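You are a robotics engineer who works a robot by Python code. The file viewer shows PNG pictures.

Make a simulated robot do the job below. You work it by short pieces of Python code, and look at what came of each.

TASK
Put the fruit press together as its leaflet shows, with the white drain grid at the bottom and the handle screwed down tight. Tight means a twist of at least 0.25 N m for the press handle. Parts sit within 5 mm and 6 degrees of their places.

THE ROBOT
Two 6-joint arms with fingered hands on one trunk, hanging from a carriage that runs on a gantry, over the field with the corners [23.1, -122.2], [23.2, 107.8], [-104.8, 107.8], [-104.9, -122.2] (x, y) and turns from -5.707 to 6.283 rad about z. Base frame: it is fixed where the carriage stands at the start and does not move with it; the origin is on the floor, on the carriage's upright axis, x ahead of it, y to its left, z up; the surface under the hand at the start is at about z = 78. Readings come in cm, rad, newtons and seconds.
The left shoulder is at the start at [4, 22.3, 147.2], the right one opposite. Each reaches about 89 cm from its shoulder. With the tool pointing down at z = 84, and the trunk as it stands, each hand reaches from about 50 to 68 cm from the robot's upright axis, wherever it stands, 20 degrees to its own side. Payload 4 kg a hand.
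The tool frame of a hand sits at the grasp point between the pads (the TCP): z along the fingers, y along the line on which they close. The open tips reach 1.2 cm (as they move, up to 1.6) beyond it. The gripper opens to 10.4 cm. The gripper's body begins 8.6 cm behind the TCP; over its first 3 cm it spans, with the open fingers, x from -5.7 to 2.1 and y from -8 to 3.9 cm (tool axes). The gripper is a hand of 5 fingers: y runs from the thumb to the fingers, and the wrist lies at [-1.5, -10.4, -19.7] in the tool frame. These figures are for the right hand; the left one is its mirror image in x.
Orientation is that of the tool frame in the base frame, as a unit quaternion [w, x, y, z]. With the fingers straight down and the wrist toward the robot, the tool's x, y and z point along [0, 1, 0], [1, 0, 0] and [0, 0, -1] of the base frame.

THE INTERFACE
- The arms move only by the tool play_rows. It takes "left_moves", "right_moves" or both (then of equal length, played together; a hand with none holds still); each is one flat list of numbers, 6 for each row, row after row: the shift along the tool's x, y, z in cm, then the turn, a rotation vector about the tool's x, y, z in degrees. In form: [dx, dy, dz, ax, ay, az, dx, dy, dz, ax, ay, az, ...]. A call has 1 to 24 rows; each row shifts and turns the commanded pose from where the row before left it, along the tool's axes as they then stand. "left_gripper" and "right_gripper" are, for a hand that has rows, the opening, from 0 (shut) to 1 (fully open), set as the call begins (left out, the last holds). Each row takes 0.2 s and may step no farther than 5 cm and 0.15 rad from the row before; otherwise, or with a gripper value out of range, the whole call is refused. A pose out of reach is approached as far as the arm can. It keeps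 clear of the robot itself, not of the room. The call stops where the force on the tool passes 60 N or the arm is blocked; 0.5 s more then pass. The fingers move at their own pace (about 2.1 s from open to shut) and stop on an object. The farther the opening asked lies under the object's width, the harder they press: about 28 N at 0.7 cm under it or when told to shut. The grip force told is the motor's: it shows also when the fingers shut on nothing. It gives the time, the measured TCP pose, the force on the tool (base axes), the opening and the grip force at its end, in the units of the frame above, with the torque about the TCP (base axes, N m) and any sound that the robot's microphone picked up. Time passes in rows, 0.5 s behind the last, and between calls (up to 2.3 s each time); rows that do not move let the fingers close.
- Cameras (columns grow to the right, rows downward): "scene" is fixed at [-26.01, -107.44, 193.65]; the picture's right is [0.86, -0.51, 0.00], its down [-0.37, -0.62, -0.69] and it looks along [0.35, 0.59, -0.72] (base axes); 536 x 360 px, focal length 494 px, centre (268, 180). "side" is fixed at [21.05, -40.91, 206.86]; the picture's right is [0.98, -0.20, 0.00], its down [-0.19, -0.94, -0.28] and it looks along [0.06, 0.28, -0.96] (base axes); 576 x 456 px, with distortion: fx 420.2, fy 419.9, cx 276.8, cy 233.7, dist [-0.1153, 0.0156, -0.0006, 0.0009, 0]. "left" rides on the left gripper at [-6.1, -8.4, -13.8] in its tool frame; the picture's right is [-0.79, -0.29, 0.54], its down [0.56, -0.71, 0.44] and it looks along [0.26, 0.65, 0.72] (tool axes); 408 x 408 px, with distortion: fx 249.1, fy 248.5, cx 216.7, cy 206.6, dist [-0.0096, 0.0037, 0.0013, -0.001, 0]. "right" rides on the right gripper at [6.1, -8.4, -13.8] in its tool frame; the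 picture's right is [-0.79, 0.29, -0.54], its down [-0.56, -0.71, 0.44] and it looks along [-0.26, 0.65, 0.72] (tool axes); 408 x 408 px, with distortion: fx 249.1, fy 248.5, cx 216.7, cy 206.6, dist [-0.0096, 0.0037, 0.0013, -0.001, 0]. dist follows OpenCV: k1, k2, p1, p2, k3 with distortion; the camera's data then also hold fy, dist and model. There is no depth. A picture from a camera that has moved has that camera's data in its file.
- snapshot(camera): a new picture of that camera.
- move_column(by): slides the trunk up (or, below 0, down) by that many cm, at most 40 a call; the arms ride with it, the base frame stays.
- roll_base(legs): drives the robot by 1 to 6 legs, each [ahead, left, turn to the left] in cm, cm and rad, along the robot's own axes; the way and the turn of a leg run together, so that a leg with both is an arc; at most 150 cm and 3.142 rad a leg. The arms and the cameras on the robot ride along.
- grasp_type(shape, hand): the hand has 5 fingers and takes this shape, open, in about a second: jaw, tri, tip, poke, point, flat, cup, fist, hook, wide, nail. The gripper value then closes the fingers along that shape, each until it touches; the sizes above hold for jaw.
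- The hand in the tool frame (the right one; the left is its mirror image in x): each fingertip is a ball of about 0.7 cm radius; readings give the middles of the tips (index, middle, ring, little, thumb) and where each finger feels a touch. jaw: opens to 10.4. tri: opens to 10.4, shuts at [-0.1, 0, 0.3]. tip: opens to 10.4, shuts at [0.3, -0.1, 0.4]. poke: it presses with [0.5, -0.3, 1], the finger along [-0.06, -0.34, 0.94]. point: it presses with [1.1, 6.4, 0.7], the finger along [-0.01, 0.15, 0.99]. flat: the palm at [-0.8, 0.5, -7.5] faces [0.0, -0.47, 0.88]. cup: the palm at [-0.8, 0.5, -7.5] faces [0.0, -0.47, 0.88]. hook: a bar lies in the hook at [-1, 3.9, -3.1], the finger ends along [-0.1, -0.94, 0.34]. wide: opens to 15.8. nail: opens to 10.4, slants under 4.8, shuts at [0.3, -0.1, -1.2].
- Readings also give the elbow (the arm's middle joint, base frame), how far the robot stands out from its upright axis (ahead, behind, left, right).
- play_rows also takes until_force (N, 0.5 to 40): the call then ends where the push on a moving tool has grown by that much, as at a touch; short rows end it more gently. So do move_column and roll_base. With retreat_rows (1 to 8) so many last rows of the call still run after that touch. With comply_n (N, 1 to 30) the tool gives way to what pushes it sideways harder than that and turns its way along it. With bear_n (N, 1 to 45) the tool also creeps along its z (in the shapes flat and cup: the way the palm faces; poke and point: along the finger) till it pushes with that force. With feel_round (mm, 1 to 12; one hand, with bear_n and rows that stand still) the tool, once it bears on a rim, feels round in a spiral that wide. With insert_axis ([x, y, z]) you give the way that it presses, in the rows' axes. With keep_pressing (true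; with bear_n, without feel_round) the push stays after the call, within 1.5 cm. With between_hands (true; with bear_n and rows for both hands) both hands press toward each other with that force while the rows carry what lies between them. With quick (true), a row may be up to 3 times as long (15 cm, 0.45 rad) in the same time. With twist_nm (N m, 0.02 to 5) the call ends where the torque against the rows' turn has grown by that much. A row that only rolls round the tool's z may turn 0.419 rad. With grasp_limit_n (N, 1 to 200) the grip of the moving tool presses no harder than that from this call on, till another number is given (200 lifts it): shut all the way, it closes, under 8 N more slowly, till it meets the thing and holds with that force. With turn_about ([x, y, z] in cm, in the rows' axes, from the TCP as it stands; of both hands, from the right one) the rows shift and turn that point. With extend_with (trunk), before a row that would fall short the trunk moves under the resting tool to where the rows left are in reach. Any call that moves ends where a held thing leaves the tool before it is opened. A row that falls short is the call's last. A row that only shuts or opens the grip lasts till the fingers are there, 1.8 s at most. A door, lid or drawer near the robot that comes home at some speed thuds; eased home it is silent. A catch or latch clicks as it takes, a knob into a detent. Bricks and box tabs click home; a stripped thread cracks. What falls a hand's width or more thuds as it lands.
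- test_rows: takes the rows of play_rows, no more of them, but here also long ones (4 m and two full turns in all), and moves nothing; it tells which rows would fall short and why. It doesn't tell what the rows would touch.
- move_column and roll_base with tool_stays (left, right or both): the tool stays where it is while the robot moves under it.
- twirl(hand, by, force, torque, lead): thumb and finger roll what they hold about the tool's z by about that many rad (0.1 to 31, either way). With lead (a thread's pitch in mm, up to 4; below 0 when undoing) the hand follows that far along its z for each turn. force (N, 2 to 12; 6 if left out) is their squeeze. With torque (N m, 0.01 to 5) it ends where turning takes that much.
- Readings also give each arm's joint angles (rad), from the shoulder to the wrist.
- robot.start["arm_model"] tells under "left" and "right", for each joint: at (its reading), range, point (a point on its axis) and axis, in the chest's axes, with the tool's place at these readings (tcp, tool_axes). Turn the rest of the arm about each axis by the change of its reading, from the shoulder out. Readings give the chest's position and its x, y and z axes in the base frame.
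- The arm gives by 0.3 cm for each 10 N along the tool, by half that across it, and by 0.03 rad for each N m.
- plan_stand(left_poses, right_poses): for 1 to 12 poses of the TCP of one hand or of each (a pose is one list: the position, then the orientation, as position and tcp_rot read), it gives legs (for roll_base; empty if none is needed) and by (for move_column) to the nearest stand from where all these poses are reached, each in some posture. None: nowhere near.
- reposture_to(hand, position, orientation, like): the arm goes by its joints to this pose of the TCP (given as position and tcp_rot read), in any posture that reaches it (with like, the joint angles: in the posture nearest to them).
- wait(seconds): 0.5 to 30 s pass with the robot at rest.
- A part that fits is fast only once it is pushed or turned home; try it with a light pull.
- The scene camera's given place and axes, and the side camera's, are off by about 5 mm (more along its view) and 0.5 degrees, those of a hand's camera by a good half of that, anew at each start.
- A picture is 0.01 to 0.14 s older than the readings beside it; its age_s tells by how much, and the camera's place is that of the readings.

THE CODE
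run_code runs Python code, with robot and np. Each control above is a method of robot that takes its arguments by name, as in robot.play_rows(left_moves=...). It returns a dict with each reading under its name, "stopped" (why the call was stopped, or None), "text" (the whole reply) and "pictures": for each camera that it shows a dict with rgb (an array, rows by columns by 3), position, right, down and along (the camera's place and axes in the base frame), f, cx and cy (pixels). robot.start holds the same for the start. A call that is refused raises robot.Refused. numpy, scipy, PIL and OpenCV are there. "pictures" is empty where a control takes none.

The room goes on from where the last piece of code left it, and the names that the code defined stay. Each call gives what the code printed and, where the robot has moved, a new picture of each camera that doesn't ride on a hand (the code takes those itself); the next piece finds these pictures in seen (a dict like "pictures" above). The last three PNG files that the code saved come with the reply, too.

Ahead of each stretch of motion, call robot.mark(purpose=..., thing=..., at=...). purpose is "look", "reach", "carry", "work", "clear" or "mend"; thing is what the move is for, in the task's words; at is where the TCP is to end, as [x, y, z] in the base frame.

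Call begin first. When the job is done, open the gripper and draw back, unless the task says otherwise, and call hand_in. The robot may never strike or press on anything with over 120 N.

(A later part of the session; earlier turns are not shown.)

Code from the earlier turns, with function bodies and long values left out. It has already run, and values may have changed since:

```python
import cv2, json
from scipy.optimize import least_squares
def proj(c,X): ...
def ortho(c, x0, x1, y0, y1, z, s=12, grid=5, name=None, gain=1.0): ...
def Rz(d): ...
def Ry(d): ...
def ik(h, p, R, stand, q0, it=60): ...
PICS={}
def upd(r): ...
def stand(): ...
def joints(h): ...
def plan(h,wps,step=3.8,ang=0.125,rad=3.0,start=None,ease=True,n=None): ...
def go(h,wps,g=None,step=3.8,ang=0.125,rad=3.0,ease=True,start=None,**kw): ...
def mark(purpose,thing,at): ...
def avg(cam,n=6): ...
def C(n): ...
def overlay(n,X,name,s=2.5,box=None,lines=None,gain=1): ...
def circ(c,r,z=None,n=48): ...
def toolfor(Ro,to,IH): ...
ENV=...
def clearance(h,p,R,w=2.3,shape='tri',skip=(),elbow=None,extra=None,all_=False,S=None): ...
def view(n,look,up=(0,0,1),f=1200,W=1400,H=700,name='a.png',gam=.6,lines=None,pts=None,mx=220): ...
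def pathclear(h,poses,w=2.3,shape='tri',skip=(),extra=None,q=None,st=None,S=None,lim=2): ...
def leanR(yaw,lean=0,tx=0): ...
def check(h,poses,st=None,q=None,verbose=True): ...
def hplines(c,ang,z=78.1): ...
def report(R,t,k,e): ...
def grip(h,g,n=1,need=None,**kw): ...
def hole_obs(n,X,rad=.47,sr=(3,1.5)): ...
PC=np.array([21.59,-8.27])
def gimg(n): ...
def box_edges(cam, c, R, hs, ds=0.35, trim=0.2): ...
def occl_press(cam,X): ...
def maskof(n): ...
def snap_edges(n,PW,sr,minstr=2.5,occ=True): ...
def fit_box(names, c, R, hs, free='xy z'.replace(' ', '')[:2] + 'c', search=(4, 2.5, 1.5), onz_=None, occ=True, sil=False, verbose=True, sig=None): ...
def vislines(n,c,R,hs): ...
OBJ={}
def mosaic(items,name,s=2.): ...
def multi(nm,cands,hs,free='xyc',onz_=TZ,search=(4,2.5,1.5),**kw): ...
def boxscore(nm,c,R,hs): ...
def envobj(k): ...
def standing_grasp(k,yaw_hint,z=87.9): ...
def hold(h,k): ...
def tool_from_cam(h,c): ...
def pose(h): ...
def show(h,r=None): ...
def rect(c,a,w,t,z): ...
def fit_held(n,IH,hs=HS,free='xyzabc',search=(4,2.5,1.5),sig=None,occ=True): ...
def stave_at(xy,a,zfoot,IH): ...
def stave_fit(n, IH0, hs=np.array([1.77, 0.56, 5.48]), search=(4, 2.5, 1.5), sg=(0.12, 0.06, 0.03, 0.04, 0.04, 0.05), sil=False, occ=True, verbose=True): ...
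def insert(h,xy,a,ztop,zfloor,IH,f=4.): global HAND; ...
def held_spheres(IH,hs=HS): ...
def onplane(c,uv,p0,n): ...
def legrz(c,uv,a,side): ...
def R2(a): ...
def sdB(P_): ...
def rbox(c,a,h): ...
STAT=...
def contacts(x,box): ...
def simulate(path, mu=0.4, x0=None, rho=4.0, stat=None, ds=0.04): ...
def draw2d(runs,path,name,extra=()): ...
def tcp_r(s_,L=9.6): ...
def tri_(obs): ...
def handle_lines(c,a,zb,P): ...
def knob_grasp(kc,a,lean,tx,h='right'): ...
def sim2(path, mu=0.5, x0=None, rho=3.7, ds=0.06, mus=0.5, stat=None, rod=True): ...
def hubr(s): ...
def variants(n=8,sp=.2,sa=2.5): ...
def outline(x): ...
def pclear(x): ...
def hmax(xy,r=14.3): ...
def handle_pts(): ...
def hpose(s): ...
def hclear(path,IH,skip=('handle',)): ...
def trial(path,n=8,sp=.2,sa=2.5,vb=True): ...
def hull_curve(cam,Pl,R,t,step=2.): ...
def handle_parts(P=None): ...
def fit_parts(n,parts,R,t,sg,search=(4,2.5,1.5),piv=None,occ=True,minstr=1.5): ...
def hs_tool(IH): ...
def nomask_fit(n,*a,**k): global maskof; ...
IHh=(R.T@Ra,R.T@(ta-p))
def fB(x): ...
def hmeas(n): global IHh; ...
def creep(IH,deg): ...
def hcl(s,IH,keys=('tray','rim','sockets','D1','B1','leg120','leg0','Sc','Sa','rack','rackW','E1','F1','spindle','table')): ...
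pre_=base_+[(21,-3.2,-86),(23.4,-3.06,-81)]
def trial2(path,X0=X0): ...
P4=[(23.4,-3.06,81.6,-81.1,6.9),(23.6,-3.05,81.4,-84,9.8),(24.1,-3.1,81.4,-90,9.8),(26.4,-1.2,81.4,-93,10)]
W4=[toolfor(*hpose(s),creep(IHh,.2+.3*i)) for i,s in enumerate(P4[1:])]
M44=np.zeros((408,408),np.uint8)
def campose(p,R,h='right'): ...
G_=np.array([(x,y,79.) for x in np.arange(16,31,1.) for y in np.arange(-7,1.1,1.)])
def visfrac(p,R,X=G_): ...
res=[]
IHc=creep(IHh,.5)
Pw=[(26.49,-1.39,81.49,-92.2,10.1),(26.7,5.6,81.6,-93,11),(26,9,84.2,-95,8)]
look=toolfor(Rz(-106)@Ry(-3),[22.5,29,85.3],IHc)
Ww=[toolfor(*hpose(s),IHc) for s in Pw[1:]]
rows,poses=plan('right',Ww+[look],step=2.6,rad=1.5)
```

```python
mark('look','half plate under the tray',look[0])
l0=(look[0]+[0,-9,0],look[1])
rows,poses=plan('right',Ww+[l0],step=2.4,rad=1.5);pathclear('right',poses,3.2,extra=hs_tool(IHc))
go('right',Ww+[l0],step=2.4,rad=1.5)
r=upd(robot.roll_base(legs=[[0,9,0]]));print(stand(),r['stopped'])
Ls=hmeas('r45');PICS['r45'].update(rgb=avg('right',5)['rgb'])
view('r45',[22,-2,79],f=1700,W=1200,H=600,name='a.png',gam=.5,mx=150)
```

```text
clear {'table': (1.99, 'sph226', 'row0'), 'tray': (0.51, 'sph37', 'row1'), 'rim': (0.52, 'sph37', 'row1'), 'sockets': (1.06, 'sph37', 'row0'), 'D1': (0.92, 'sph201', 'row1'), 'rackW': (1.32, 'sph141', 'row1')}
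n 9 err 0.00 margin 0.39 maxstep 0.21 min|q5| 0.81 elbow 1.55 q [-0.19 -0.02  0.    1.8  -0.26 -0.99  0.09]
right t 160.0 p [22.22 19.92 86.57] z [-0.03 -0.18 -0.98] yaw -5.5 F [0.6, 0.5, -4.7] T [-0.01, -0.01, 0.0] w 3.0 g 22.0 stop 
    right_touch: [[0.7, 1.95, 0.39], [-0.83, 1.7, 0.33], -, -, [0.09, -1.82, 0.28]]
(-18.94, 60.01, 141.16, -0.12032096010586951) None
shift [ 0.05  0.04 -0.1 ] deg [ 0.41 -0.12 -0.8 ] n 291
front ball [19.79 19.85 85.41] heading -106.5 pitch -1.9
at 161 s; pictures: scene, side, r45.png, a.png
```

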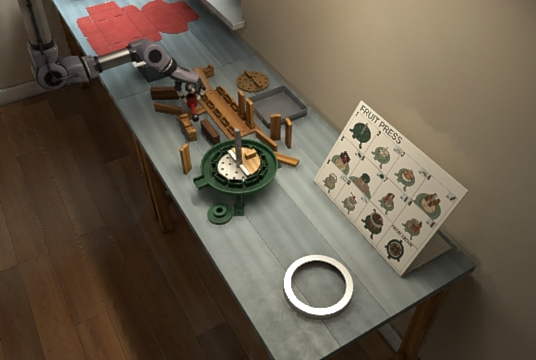

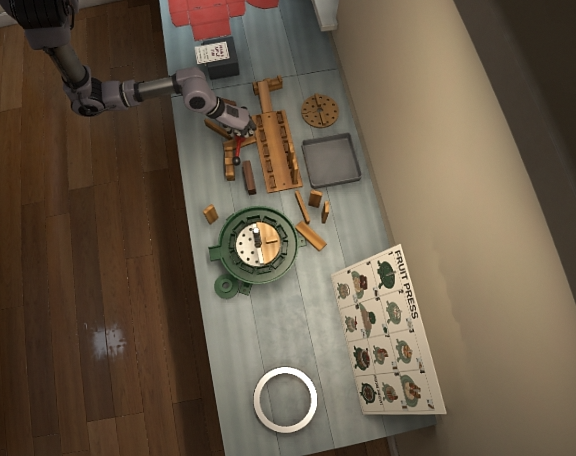

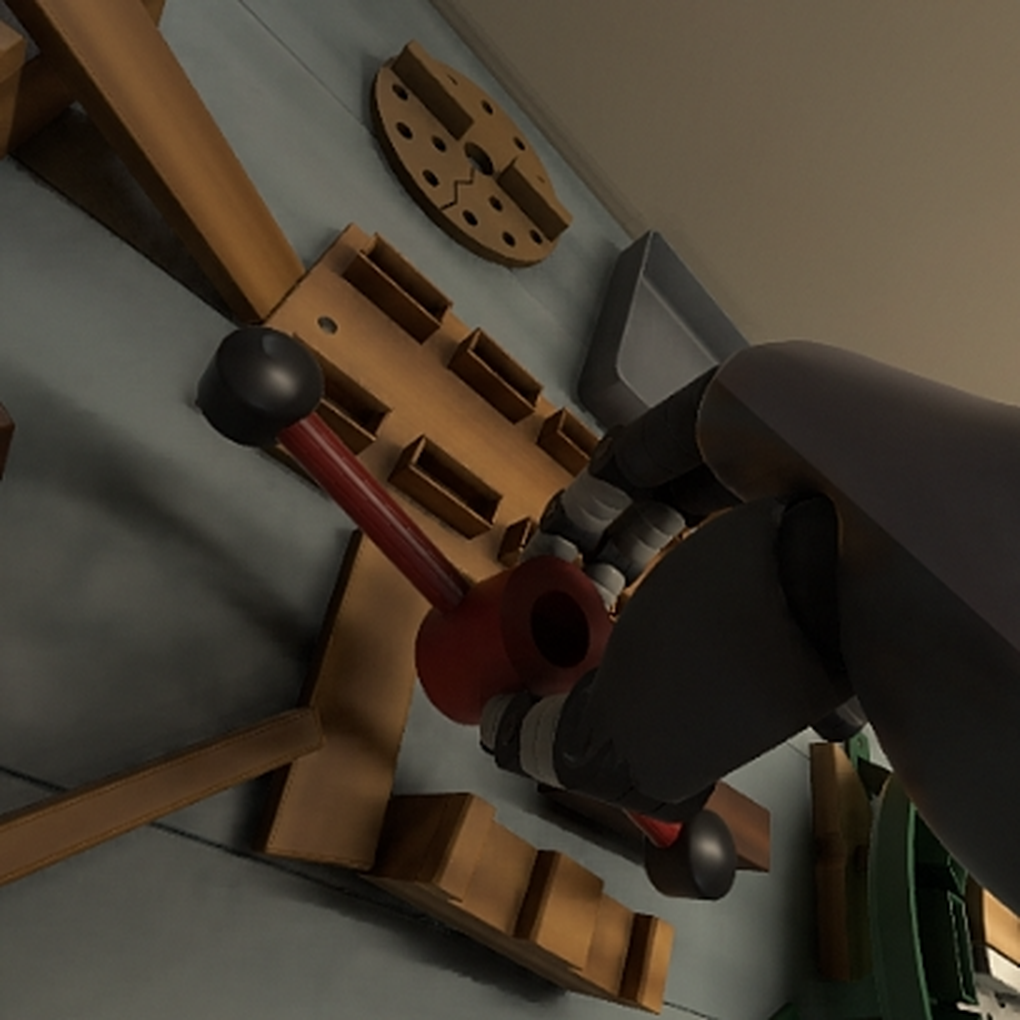

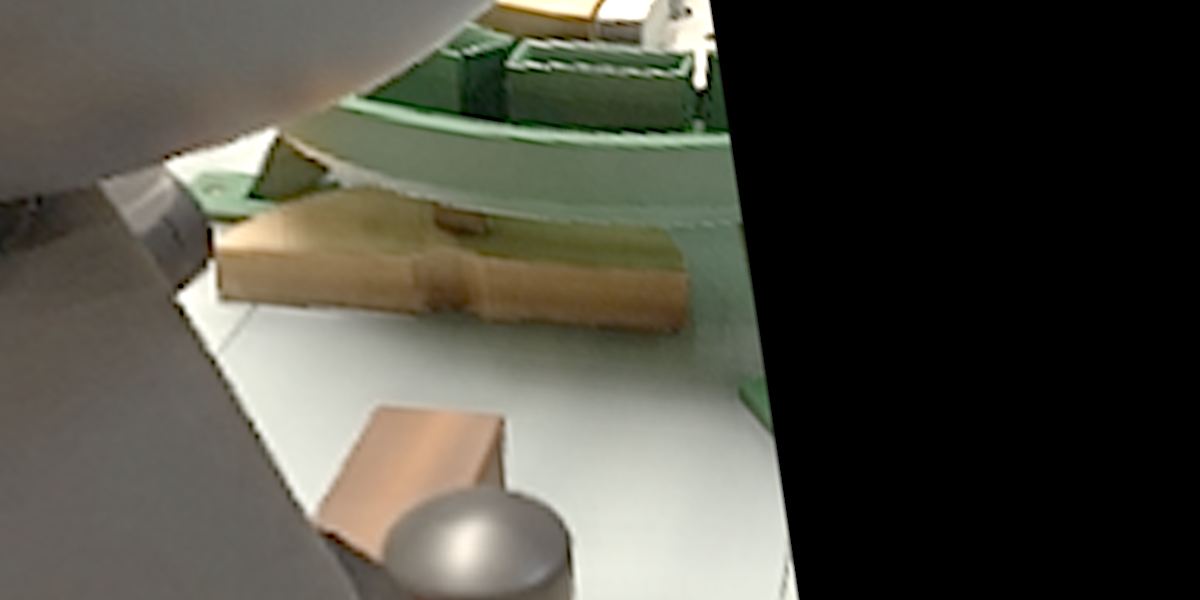

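```python
v=view('r45',[22,-2,79],f=1700,W=1200,H=600,name=None)
obs=[(v,(.7,6.5,1.62),(217,252)),(v,(.7,6.5,0),(221,298)),(v,(.7,-6.5,1.62),(686,272)),(v,(.7,-6.5,0),(685,332)),(v,(2.55,.775,1.62),(436,232)),(v,(2.55,-.775,1.62),(487,236))]
s=least_squares(fB,[25,-1,-85]);print(s.x,np.round(s.fun,2));Bc=s.x[:2].copy();aB=float(s.x[2])
view('r45',[22,-2,79],f=1700,W=1200,H=600,name='a.png',gam=.5,mx=150,lines=hplines(Bc,aB,78.15)+[circ(PC,12.1,83.5)]+vislines('r45',*OBJ['D1']))
xB=np.r_[Bc+3.3*Rz(aB)[:2,0],np.radians(aB)];print('com',xB[:2],'corners',[Bc+Rz(aB)[:2,:2]@[.7,s_*6.5] for s_ in(1,-1)])
draw2d([xB[None]],[],'plan.png')
```

```text
[ 26.18  -1.36 -87.61] [-0.02 -0.07  0.01  0.05  0.01  0.06  0.01 -0.05 -0.03  0.01  0.03 -0.01]
com [26.32 -4.66] corners [array([32.71, -1.79]), array([19.72, -2.34])]
at 161 s; pictures: a.png, plan.png
```

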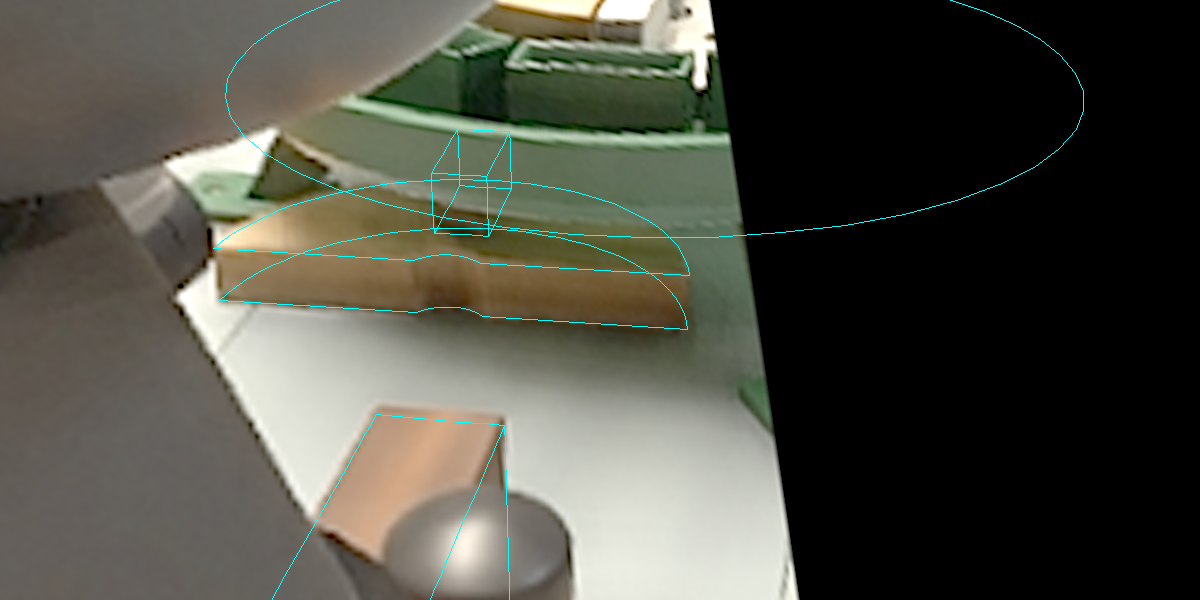

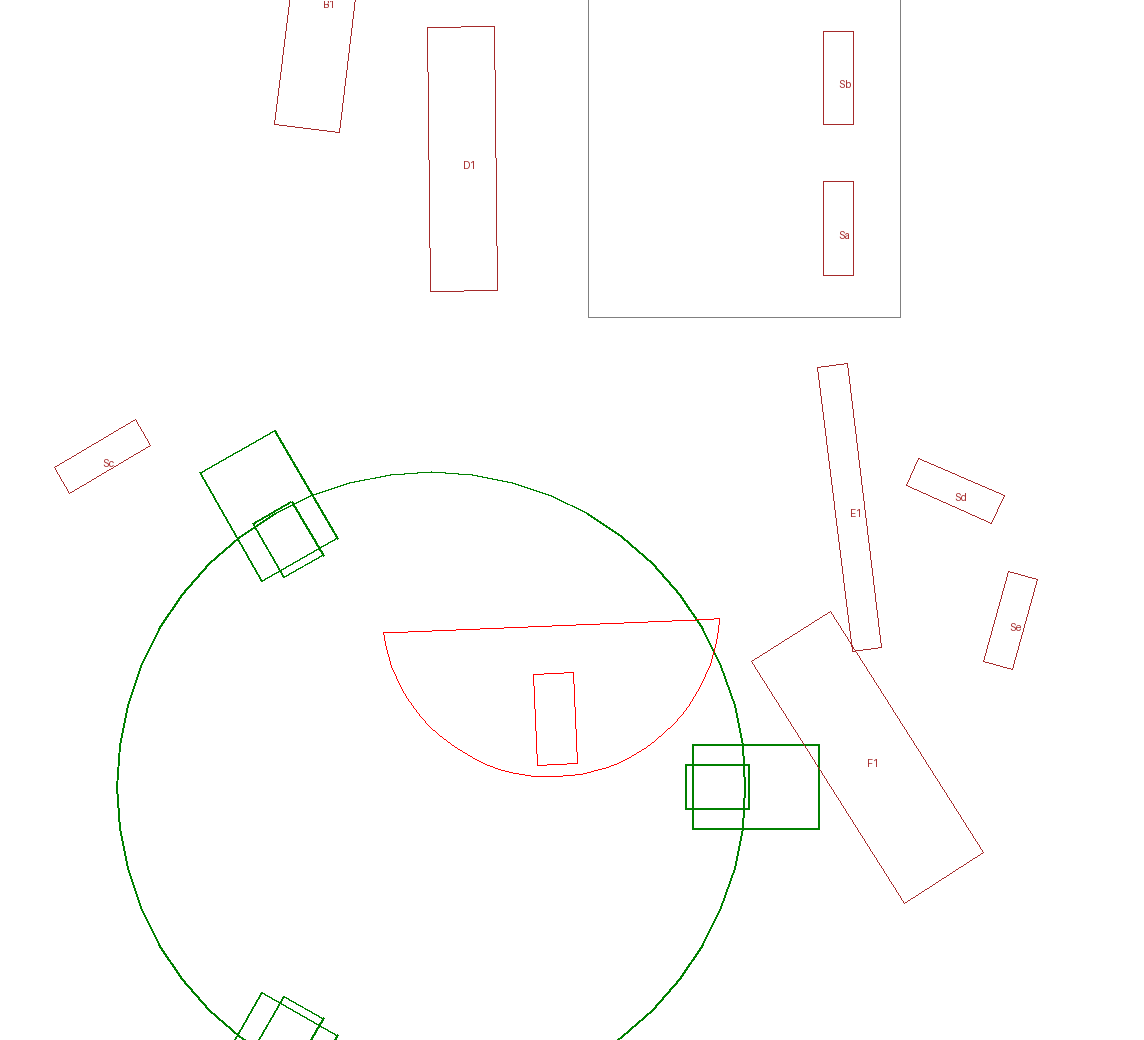

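```python
x00=np.array([20.96,-3.28,np.radians(-80.08)]);full=pre_+[(23.6,-3.05,-84),(24.1,-3.1,-90),(26.49,-1.39,-92)]
print('seen',xB[:2],aB)
for mu in(.1,.2,.3,.4,.5,.7):
    o=[]
    for rho,dy in((3.5,0),(3.5,-.25),(4.8,0),(4.8,-.25)):
        x=sim2(full,mu,x00+[0,dy,0],rho)[0][-1];o.append('%.1f,%.1f %.0f'%(x[0],x[1],np.degrees(x[2])))
    print(mu,o)
```

```text
seen [26.32 -4.66] -87.60901094762289
0.1 ['28.5,-2.4 -88', '28.0,-3.2 -93', '28.6,-2.3 -85', '28.2,-3.0 -88']
0.2 ['28.6,-2.2 -89', '28.2,-3.1 -94', '28.6,-2.0 -85', '28.4,-2.8 -88']
0.3 ['28.6,-2.0 -89', '28.3,-2.9 -95', '28.6,-1.9 -85', '28.5,-2.5 -89']
0.4 ['28.6,-1.8 -90', '28.4,-2.6 -97', '28.6,-1.7 -85', '28.6,-2.2 -90']
0.5 ['28.6,-1.6 -90', '28.5,-2.3 -97', '28.6,-1.5 -85', '28.6,-2.0 -90']
0.7 ['28.6,-1.5 -90', '28.5,-1.9 -97', '28.6,-1.4 -86', '28.6,-1.8 -90']
at 161 s; pictures: none, as the robot has not moved
```

```python
def sim3(path,mu=.4,x0=None,rho=3.7,ds=.08,mus=.5,stat=None,rc=.2,full=False):
    # rows: ball x,y,heading,low(1: at the plate's rim level; 0: above the plate)
    x=x0.copy();m2=1/rho**2;tr=[x.copy()];stat=STAT[:4] if stat is None else stat;path=np.array(path,float);hk=np.array([1.75,.775])-rc;KC=np.array([[1,1],[1,-1],[-1,1],[-1,-1]])*hk+[1,0];fm=0;M=np.array([1,1,m2]);allx=[]
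    for s0,s1 in zip(path[:-1],path[1:]):
        n=int(np.linalg.norm(s1[:2]-s0[:2])/ds+abs(s1[2]-s0[2])*.03/ds)+1;low=s0[3]>.5 and s1[3]>.5
        for k in range(n):
            a,b=s0+(s1-s0)*k/n,s0+(s1-s0)*(k+1)/n;cs=[];Rb=R2(x[2]);dR=R2(np.radians(b[2]-a[2]));vel=lambda p:b[:2]+dR@(p-a[:2])-p
            l=(b[:2]-x[:2])@Rb
            c=np.clip(l-[1,0],-hk,hk)+[1,0];d=np.linalg.norm(c-l)
            if 1e-6<d<1.3+rc: nn=Rb@(c-l)/d;p=b[:2]+1.3*nn;cs.append((p,nn,1.3+rc-d,vel(p),mu))
            if low:
                q=l+[3.3,0];r_=np.linalg.norm(q)
                cand=[np.array([.7,np.clip(q[1],.94,6.5)]),np.array([.7,np.clip(q[1],-6.5,-.94)])] if q[0]<.7*max(1,r_/6.54) else [q*6.54/r_]
                for c in cand:
                    d=np.linalg.norm(c-q)
                    if 1e-6<d<1.3: nn=Rb@(c-q)/d;p=b[:2]+1.3*nn;cs.append((p,nn,1.3-d,vel(p),mu))
            u=-R2(np.radians(b[2]))[:,0]
            for p in x[:2]+KC@Rb.T:
                t=(p-b[:2])@u
                if 1.1<t<7.6:
                    w=p-b[:2]-t*u;d=np.linalg.norm(w)
                    if d<.52+rc: cs.append((p,w/d,.52+rc-d,vel(p),mu))
            if not cs: continue
            for bx in stat:
                if np.linalg.norm(bx[0]-x[:2])<10: cs+=[(p_,n_,d,np.zeros(2),mus) for p_,n_,d in contacts(x,bx)]
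            dx=np.zeros(3);lam=np.zeros((len(cs),2));J=[]
            for p_,n_,d,v,m in cs:
                r_=p_-x[:2];t_=np.array([-n_[1],n_[0]]);J.append((np.r_[n_,r_[0]*n_[1]-r_[1]*n_[0]],np.r_[t_,r_[0]*t_[1]-r_[1]*t_[0]],d-.005,v@t_,m))
            for it in range(10):
                for i,(jn,jt,d,vt,m) in enumerate(J):
                    l=max(0,lam[i,0]+(d-jn@dx)/(jn@(M*jn)));dx+=M*jn*(l-lam[i,0]);lam[i,0]=l
                    l=min(max(lam[i,1]+(vt-jt@dx)/(jt@(M*jt)),-m*lam[i,0]),m*lam[i,0]);dx+=M*jt*(l-lam[i,1]);lam[i,1]=l
            x=x+dx;fm=max(fm,lam[:,0].max()/max(np.sqrt(dx@(dx/M)),1e-4));allx.append(x)
        tr.append(x.copy())
    return (np.array(tr),fm,np.array(allx)) if full else (np.array(tr),fm)
fp=[(*s,0) for s in full]
for mu in(.1,.2,.3,.4,.6):
    o=[]
    for rho,dy,rc in((3.5,0,.4),(3.5,-.25,.4),(3.5,-.5,.2),(4.8,-.25,.4),(4.8,-.5,.2),(4.8,-.5,.4)):
        x=sim3(fp,mu,x00+[0,dy,0],rho,rc=rc)[0][-1];o.append('%.1f,%.1f %.0f'%(x[0],x[1],np.degrees(x[2])))
    print(mu,o)
```

```text
0.1 ['28.3,-2.6 -85', '27.7,-3.2 -89', '27.3,-3.7 -94', '27.8,-3.1 -85', '27.4,-3.5 -88', '24.8,-5.1 -82']
0.2 ['28.4,-2.4 -87', '27.8,-3.2 -90', '27.3,-3.6 -94', '27.9,-3.0 -86', '27.5,-3.4 -88', '27.1,-3.7 -85']
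0.3 ['28.5,-2.1 -88', '27.9,-3.1 -90', '27.3,-3.6 -95', '28.1,-2.9 -86', '27.6,-3.4 -89', '27.1,-3.6 -85']
0.4 ['28.6,-1.8 -89', '28.0,-3.0 -91', '27.4,-3.5 -95', '28.1,-2.9 -86', '27.6,-3.4 -89', '27.2,-3.6 -86']
0.6 ['28.6,-1.5 -89', '28.5,-2.2 -94', '28.1,-3.0 -99', '28.5,-2.1 -88', '28.2,-2.9 -90', '27.6,-3.3 -87']
at 161 s; pictures: none, as the robot has not moved
```

```python
KEYS=('tray','rim','sockets','D1','B1','leg120','foot120','leg0','foot0','Sc','Sa','Sb','Sd','Se','rack','rackW','E1','F1','spindle','table')
IHc=creep(IHh,1.5)
def besth(x,y,z=80.1,hs=np.arange(-145,-74,5),pit=(11,15)):
    o=[(hcl((x,y,z,hd,pt),IHc,KEYS),hd,pt) for hd in hs for pt in pit];b=max(o,key=lambda t:t[0][0]);ok=sorted({int(t[1]) for t in o if t[0][0]>.2});return b[0],int(b[1]),b[2],(ok[0],ok[-1]) if ok else None
for xy in[(32.75,-5.8),(30.6,-5.9),(29.6,-6.5),(29.2,-7.5),(28,-7),(29,-5),(27,-5.5),(29,-3),(27,-3),(25,-4.5),(29,0),(26,0)]: print(xy,besth(*xy))
VV=[(mu,rho) for mu in(.2,.4,.7) for rho in(3.5,4.7)]
def trial3(path,x0=None,vb=True):
    runs=[sim3(path,mu,xB if x0 is None else x0,rho,ds=.1)[0] for mu,rho in VV]
    if vb: print(' | '.join('%.1f,%.1f %.0f'%(*t[-1,:2],np.degrees(t[-1,2])) for t in runs))
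    return runs
for pth in[[(32.75,-5.8),(30.6,-5.9),(29.6,-6.5),(29.2,-7.3)],[(32.75,-5.8),(30.6,-5.9),(29.6,-6.5),(29.2,-7.3),(28.2,-6.8),(28.5,-3),(27.5,0)],[(32.75,-5.8),(30.6,-5.7),(29.3,-3),(28,0),(26,2)],[(32.75,-5.8),(30.6,-5.9),(28.5,-6),(27,-5),(27,-2),(26.5,1),(25,3)]]:
    path=[(*p,-120,1) for p in pth];runs=trial3(path)
draw2d(runs[1:],path,'plan.png')
```

```text
(32.75, -5.8) ((-0.06, 'leg0'), -95, 11, None)
(30.6, -5.9) ((-0.07, 'Sa'), -105, 15, None)
(29.6, -6.5) ((0.43, 'leg0'), -120, 11, (-120, -120))
(29.2, -7.5) ((0.07, 'rim'), -125, 15, None)
(28, -7) ((0.09, 'Sd'), -135, 15, None)
(29, -5) ((0.43, 'table'), -125, 15, (-125, -105))
(27, -5.5) ((0.22, 'rim'), -140, 15, (-140, -130))
(29, -3) ((0.49, 'table'), -105, 11, (-125, -85))
(27, -3) ((0.49, 'table'), -110, 11, (-145, -90))
(25, -4.5) ((-0.12, 'rim'), -145, 11, None)
(29, 0) ((0.43, 'table'), -105, 15, (-105, -75))
(26, 0) ((0.49, 'table'), -140, 11, (-145, -90))
25.0,-4.0 -78 | 24.9,-3.9 -81 | 24.6,-4.2 -82 | 24.5,-4.1 -84 | 23.8,-4.5 -91 | 23.8,-4.6 -90
22.2,-1.2 -42 | 21.9,-0.5 -55 | 22.2,-1.4 -40 | 21.9,-0.7 -53 | 21.9,-2.3 -47 | 21.7,-1.4 -55
21.7,-2.6 -28 | 20.8,-1.7 -42 | 21.7,-2.6 -27 | 20.9,-1.6 -39 | 21.7,-2.8 -30 | 20.9,-1.6 -39
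20.3,-1.0 -33 | 19.9,-0.4 -38 | 20.3,-1.9 -38 | 19.5,-1.1 -48 | 19.8,-3.2 -56 | 19.4,-2.7 -60
at 161 s; pictures: plan.png
```

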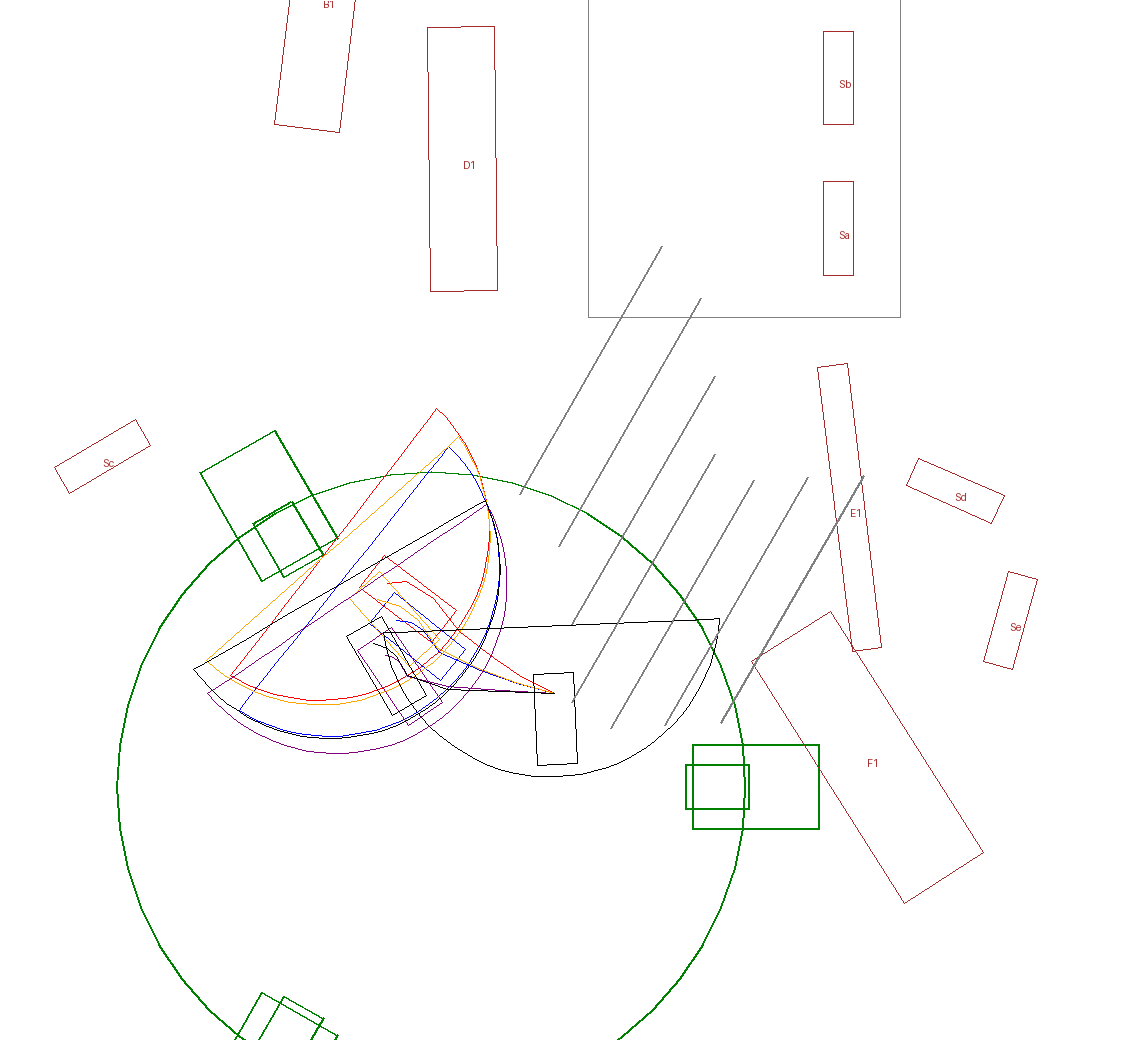

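```python
def kg_best(kc,a,h='right',w=2.7,leans=(-35,-28,-20),txs=(0,7)):
    best=(-9,)
    for lean in leans:
        for tx in txs:
            p,R=knob_grasp(kc,a,lean,tx,h);o=clearance(h,p,R,w,'tri',skip=('table',),all_=5);k=min(o,key=lambda k:o[k][0])
            if o[k][0]>best[0]: best=(round(o[k][0],1),lean,tx,k,o[k][1])
    return best
for kc in[(26,3.2),(26.5,3.5),(27.2,3.8),(27.8,4.1),(28.5,3)]:
    print(kc,'r %.1f'%np.linalg.norm(np.array(kc)-PC),[(a,)+kg_best(kc,a) for a in(-115,-105,-95,-85)])
for path in[[(26.4,-12),(26.4,-.1)],[(25.8,-12),(25.8,-9),(27.2,.3)],[(25.2,-12),(25.4,-9),(27.2,.3)],[(26.4,-12),(26.4,-9),(27.6,.5)]]:
    runs=trial3([(*p,90,1) for p in path]);print([pclear(t[-1]) for t in runs[2:3]])
```

```text
(26, 3.2) r 12.3 [(-115, -0.4, -20, 0, 'sockets', 11), (-105, -0.5, -20, 0, 'rim', 10), (-95, -0.7, -35, 7, 'rim', 10), (-85, -0.4, -35, 7, 'rim', 10)]
(26.5, 3.5) r 12.8 [(-115, -0.7, -20, 7, 'rim', 10), (-105, -0.5, -35, 0, 'rim', 10), (-95, -0.2, -35, 7, 'rim', 10), (-85, 0.1, -35, 7, 'tray', 17)]
(27.2, 3.8) r 13.3 [(-115, -0.2, -35, 0, 'rim', 10), (-105, 0.1, -35, 0, 'rim', 10), (-95, 0.4, -35, 7, 'rim', 10), (-85, 0.4, -35, 0, 'tray', 18)]
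(27.8, 4.1) r 13.8 [(-115, 0.4, -35, 0, 'rim', 10), (-105, 0.7, -35, 0, 'rim', 10), (-95, 0.8, -35, 0, 'rim', 11), (-85, 0.7, -35, 0, 'tray', 17)]
(28.5, 3) r 13.2 [(-115, -0.1, -35, 0, 'rim', 10), (-105, 0.2, -35, 7, 'rim', 10), (-95, 0.4, -35, 0, 'tray', 17), (-85, 0.1, -35, 7, 'tray', 17)]
26.2,4.4 -86 | 26.3,4.4 -87 | 26.2,4.4 -86 | 26.3,4.4 -87 | 26.2,4.4 -86 | 26.3,4.4 -87
[{'E1': 3.9, 'F1': 7.2, 'rack': 2.0, 'D1': 3.9, 'foot0': 8.9}]
27.7,4.8 -87 | 27.7,4.8 -87 | 27.7,4.8 -87 | 27.7,4.8 -87 | 27.7,4.8 -87 | 27.7,4.8 -87
[{'E1': 2.4, 'F1': 6.7, 'rack': 1.7, 'D1': 3.6, 'foot0': 8.9}]
28.5,4.7 -95 | 28.4,4.7 -92 | 28.5,4.7 -95 | 28.4,4.7 -92 | 28.5,4.7 -95 | 28.4,4.7 -92
[{'E1': 1.4, 'F1': 5.8, 'rack': 2.1, 'D1': 3.0, 'foot0': 8.4}]
26.5,4.9 -71 | 26.9,5.0 -77 | 26.6,4.9 -70 | 26.9,5.0 -77 | 26.6,4.9 -70 | 26.9,5.0 -77
[{'E1': 4.5, 'F1': 7.7, 'rack': -0.1, 'D1': 3.8, 'foot0': 9.4}]
at 161 s; pictures: none, as the robot has not moved
```

```python
def rear_grasp(xy,hd,lean=32,z=79.55):
    R=leanR(hd-90,lean);return np.r_[xy,z]-R@[-.17,0,.35],R
for hd,x9 in[(90,26.0),(90,25.7),(86,25.9),(86,25.6),(82,25.8),(82,25.5)]:
    u=Rz(hd)[:2,0];f0=np.array([x9,-9.2])
    for s_ in np.arange(12,5,-.1):
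        rb=f0+u*(s_-19.2);o=clearance('right',*rear_grasp(rb,hd),2.3,'tri',skip=('table',),all_=3)
        if min(v[0] for v in o.values())>.2: break
    fe=f0+u*s_;print(hd,x9,'push %.1f rear'%s_,rb,'r %.1f'%np.linalg.norm(rb-PC),o,'front',fe)
    runs=trial3([(*(f0-3*u),hd,1),(*fe,hd,1)]);x=runs[2][-1];kc=x[:2]+R2(x[2])[:,0];print('   ',pclear(x),kg_best(kc,np.degrees(x[2])))
print(clearance('right',*rear_grasp([24,-33],88),3.8,'tri',all_=3))
```

```text
90 26.0 push 8.3 rear [ 26.  -20.1] r 12.6 {'tray': (0.29, 18), 'rim': (0.29, 18)} front [26.  -0.9]
26.8,3.6 -97 | 26.6,3.6 -93 | 26.8,3.6 -97 | 26.6,3.6 -93 | 26.8,3.6 -97 | 26.6,3.6 -93
    {'E1': 3.2, 'F1': 5.7, 'rack': 3.4, 'D1': 4.0, 'foot0': 7.7} (-0.8, -20, 7, 'rim', 18)
90 25.7 push 8.3 rear [ 25.7 -20.1] r 12.5 {'tray': (0.28, 18), 'rim': (0.28, 18)} front [25.7 -0.9]
27.2,3.4 -105 | 26.9,3.5 -98 | 27.2,3.4 -105 | 26.9,3.5 -98 | 27.2,3.4 -105 | 26.9,3.5 -98
    {'E1': 2.7, 'F1': 5.1, 'rack': 3.4, 'D1': 3.3, 'foot0': 7.2} (-0.5, -20, 7, 'rim', 18)
86 25.9 push 8.0 rear [ 25.12 -20.37] r 12.6 {'tray': (0.29, 18), 'rim': (0.29, 18)} front [26.46 -1.22]
27.1,3.3 -92 | 27.0,3.3 -90 | 27.1,3.3 -92 | 27.0,3.3 -90 | 27.1,3.3 -92 | 27.0,3.3 -90
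    {'E1': 3.0, 'F1': 5.5, 'rack': 3.6, 'D1': 4.7, 'foot0': 7.4} (-0.8, -35, 7, 'rim', 10)
86 25.6 push 8.0 rear [ 24.82 -20.37] r 12.5 {'tray': (0.29, 18), 'rim': (0.29, 18)} front [26.16 -1.22]
27.5,3.1 -99 | 27.3,3.2 -95 | 27.5,3.1 -99 | 27.3,3.2 -95 | 27.5,3.1 -99 | 27.3,3.2 -95
    {'E1': 2.5, 'F1': 4.9, 'rack': 3.7, 'D1': 4.0, 'foot0': 7.0} (-1.0, -20, 7, 'rim', 18)
82 25.8 push 7.7 rear [ 24.2  -20.59] r 12.6 {'tray': (0.29, 18), 'rim': (0.29, 18)} front [26.87 -1.57]
27.4,3.0 -88 | 27.4,3.0 -88 | 27.4,3.0 -88 | 27.4,3.0 -88 | 27.4,3.0 -88 | 27.4,3.0 -88
    {'E1': 2.9, 'F1': 5.2, 'rack': 3.7, 'D1': 5.4, 'foot0': 7.1} (-0.9, -35, 7, 'rim', 18)
82 25.5 push 7.8 rear [ 23.91 -20.49] r 12.4 {'tray': (0.22, 18), 'rim': (0.22, 18)} front [26.59 -1.48]
27.8,2.9 -95 | 27.6,3.0 -92 | 27.8,2.9 -95 | 27.6,3.0 -92 | 27.8,2.9 -95 | 27.6,3.0 -92
    {'E1': 2.3, 'F1': 4.8, 'rack': 3.9, 'D1': 4.7, 'foot0': 6.9} (-0.8, -35, 7, 'rim', 10)
{'table': (0.14, 4)}
at 161 s; pictures: none, as the robot has not moved
```

```python
UP=Rz(86)[:2,0];F0=np.array([25.8,-9.2]);hub_set=F0+UP*(-4.8-9.6)
p,R=pose('right');IHc=creep(IHh,2.5)
Ro=Rz(-94);preS=toolfor(Ro,np.r_[hub_set-UP*8.6,82.5],IHc);setS=toolfor(Ro,np.r_[hub_set,79.7],creep(IHh,4))
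print(hub_set,clearance('right',*setS,5.5,'tri',all_=2))
for st in[(-18.9,12,141.2,0),(-22,10,141.2,0)]:
    q=joints('right');o=[]
    for p_,R_ in[preS,setS,rear_grasp(hub_set-UP*9.6,86),rear_grasp(F0+UP*(7.5-19.2),86)]:
        q,e,m,el=ik('right',p_,R_,st,q);o.append('e%.1f q1 %.2f q3 %.2f q5 %.2f m %.2f'%(e,q[1],q[3],q[5],m))
    print(st,o)
up=(np.array([23.3,p[1]-10,104]),preS[1])
rows,poses=plan('right',[(p+[0,-3,8],R),up],step=3.6);pathclear('right',poses,3.2,extra=hs_tool(IHh));check('right',poses)
print(pose('left')[0])
```

```text
[ 24.8  -23.56] {'table': (1.83, 16), 'rim': (1.93, 19)}
(-18.9, 12, 141.2, 0) ['e0.0 q1 0.47 q3 1.60 q5 -0.78 m 0.87', 'e0.0 q1 0.23 q3 1.58 q5 -0.79 m 0.63', 'e0.0 q1 0.62 q3 1.06 q5 -0.81 m 1.02', 'e0.0 q1 0.41 q3 1.40 q5 -0.74 m 0.81']
(-22, 10, 141.2, 0) ['e0.0 q1 0.39 q3 1.54 q5 -0.82 m 0.79', 'e0.0 q1 0.17 q3 1.50 q5 -0.81 m 0.57', 'e0.0 q1 0.56 q3 1.02 q5 -0.82 m 0.96', 'e0.0 q1 0.34 q3 1.34 q5 -0.76 m 0.74']
clear {}
n 8 err 0.01 margin 0.30 maxstep 0.21 min|q5| 1.04 elbow 1.85 q [-0.27  0.87  0.    2.21  0.52 -1.15  0.36]
[ 22.07 102.78  98.14]
at 161 s; pictures: none, as the robot has not moved
```

```python
mark('mend','press handle as a push rod, to the south side of the press',preS[0])
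go('right',[(p+[0,-3,8],R),up],step=3.6)
r=upd(robot.roll_base(legs=[[0,-48,0]]));print(stand(),r['stopped'])
p,R=pose('right');print(p)
rows,poses=plan('right',[preS],step=3.4);w=pathclear('right',poses,3.2,extra=hs_tool(creep(IHh,2)));check('right',poses)
if all(v[0]>.8 for v in w.values()):
    go('right',[preS],step=3.4);Ls=hmeas('r46');overlay('r46',None,'a.png',2.5,None,Ls+hplines(Bc,aB),1.5)
```

```text
n 8 err 0.01 margin 0.30 maxstep 0.21 min|q5| 1.04 elbow 1.85 q [-0.27  0.87  0.    2.21  0.52 -1.15  0.36]
right t 163.5 p [ 23.49  19.15 103.9 ] z [ 0.02 -0.1  -0.99] yaw 7.3 F [0.6, 1.0, -4.0] T [0.0, -0.01, 0.02] w 3.01 g 21.9 stop 
    right_touch: [[0.67, 1.99, 0.43], [-0.8, 1.77, 0.4], -, -, [-0.07, -1.78, 0.2]]
(-18.91, 12.55, 141.22, 0.034377463582554155) None
[ 23.47 -28.27 103.95]
clear {'rim': (0.64, 'sph79', 'row5'), 'tray': (0.72, 'sph251', 'row5'), 'hoop': (1.52, 'sph226', 'row7')}
n 8 err 0.00 margin 0.34 maxstep 0.11 min|q5| 0.77 elbow 1.59 q [-0.16  0.48  0.    1.59  0.46 -0.77 -0.14]
at 166 s; pictures: scene, side
```

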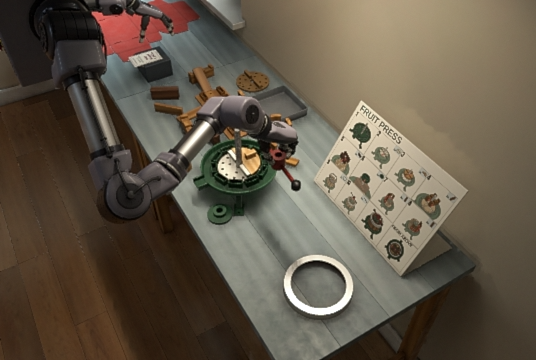

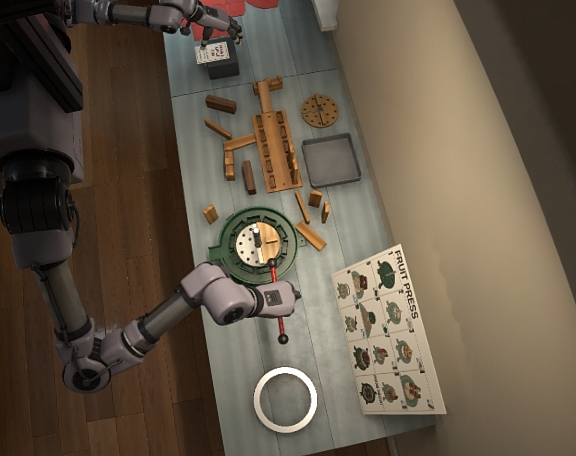

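```python
Ls=hmeas('r46');IHc=creep(IHh,1)
preS=toolfor(Ro,np.r_[hub_set-UP*8.7,81.6],IHc)
wps=[(preS[0]+[0,-.4,9],preS[1]),preS]
rows,poses=plan('right',wps,step=3.4);w=pathclear('right',poses,3.2,extra=hs_tool(IHc))
if all(v[0]>.8 for v in w.values()):
    go('right',wps,step=3.4);Ls=hmeas('r47');overlay('r47',None,'a.png',2.5,None,Ls+hplines(Bc,aB),1.5)
```

```text
shift [ 0.02 -0.06 -0.04] deg [-1.02 -0.07  1.05] n 303
front ball [ 23.13 -37.72 102.13] heading -92.8 pitch 1.5
clear {'tray': (1.5, 'sph95', 'row6'), 'rim': (1.5, 'sph95', 'row6'), 'hoop': (1.39, 'sph226', 'row6'), 'table': (1.9, 'sph121', 'row7')}
n 8 err 0.00 margin 0.35 maxstep 0.10 min|q5| 0.76 elbow 1.56 q [-0.15  0.46  0.    1.56  0.43 -0.76 -0.13]
right t 168.4 p [ 24.04 -32.47  83.15] z [ 0.01 -0.11 -0.99] yaw 6.5 F [0.3, -0.8, -4.2] T [-0.05, 0.01, 0.01] w 2.97 g 21.9 stop 
    right_touch: [[0.67, 1.97, 0.45], [-0.8, 1.71, 0.3], -, -, [0.03, -1.77, 0.29]]
shift [ 0.02 -0.01 -0.04] deg [-0.55  0.22  0.1 ] n 308
front ball [ 23.59 -41.93  81.45] heading -93.6 pitch 0.6
at 168 s; pictures: scene, side, r46.png, r47.png, a.png
```

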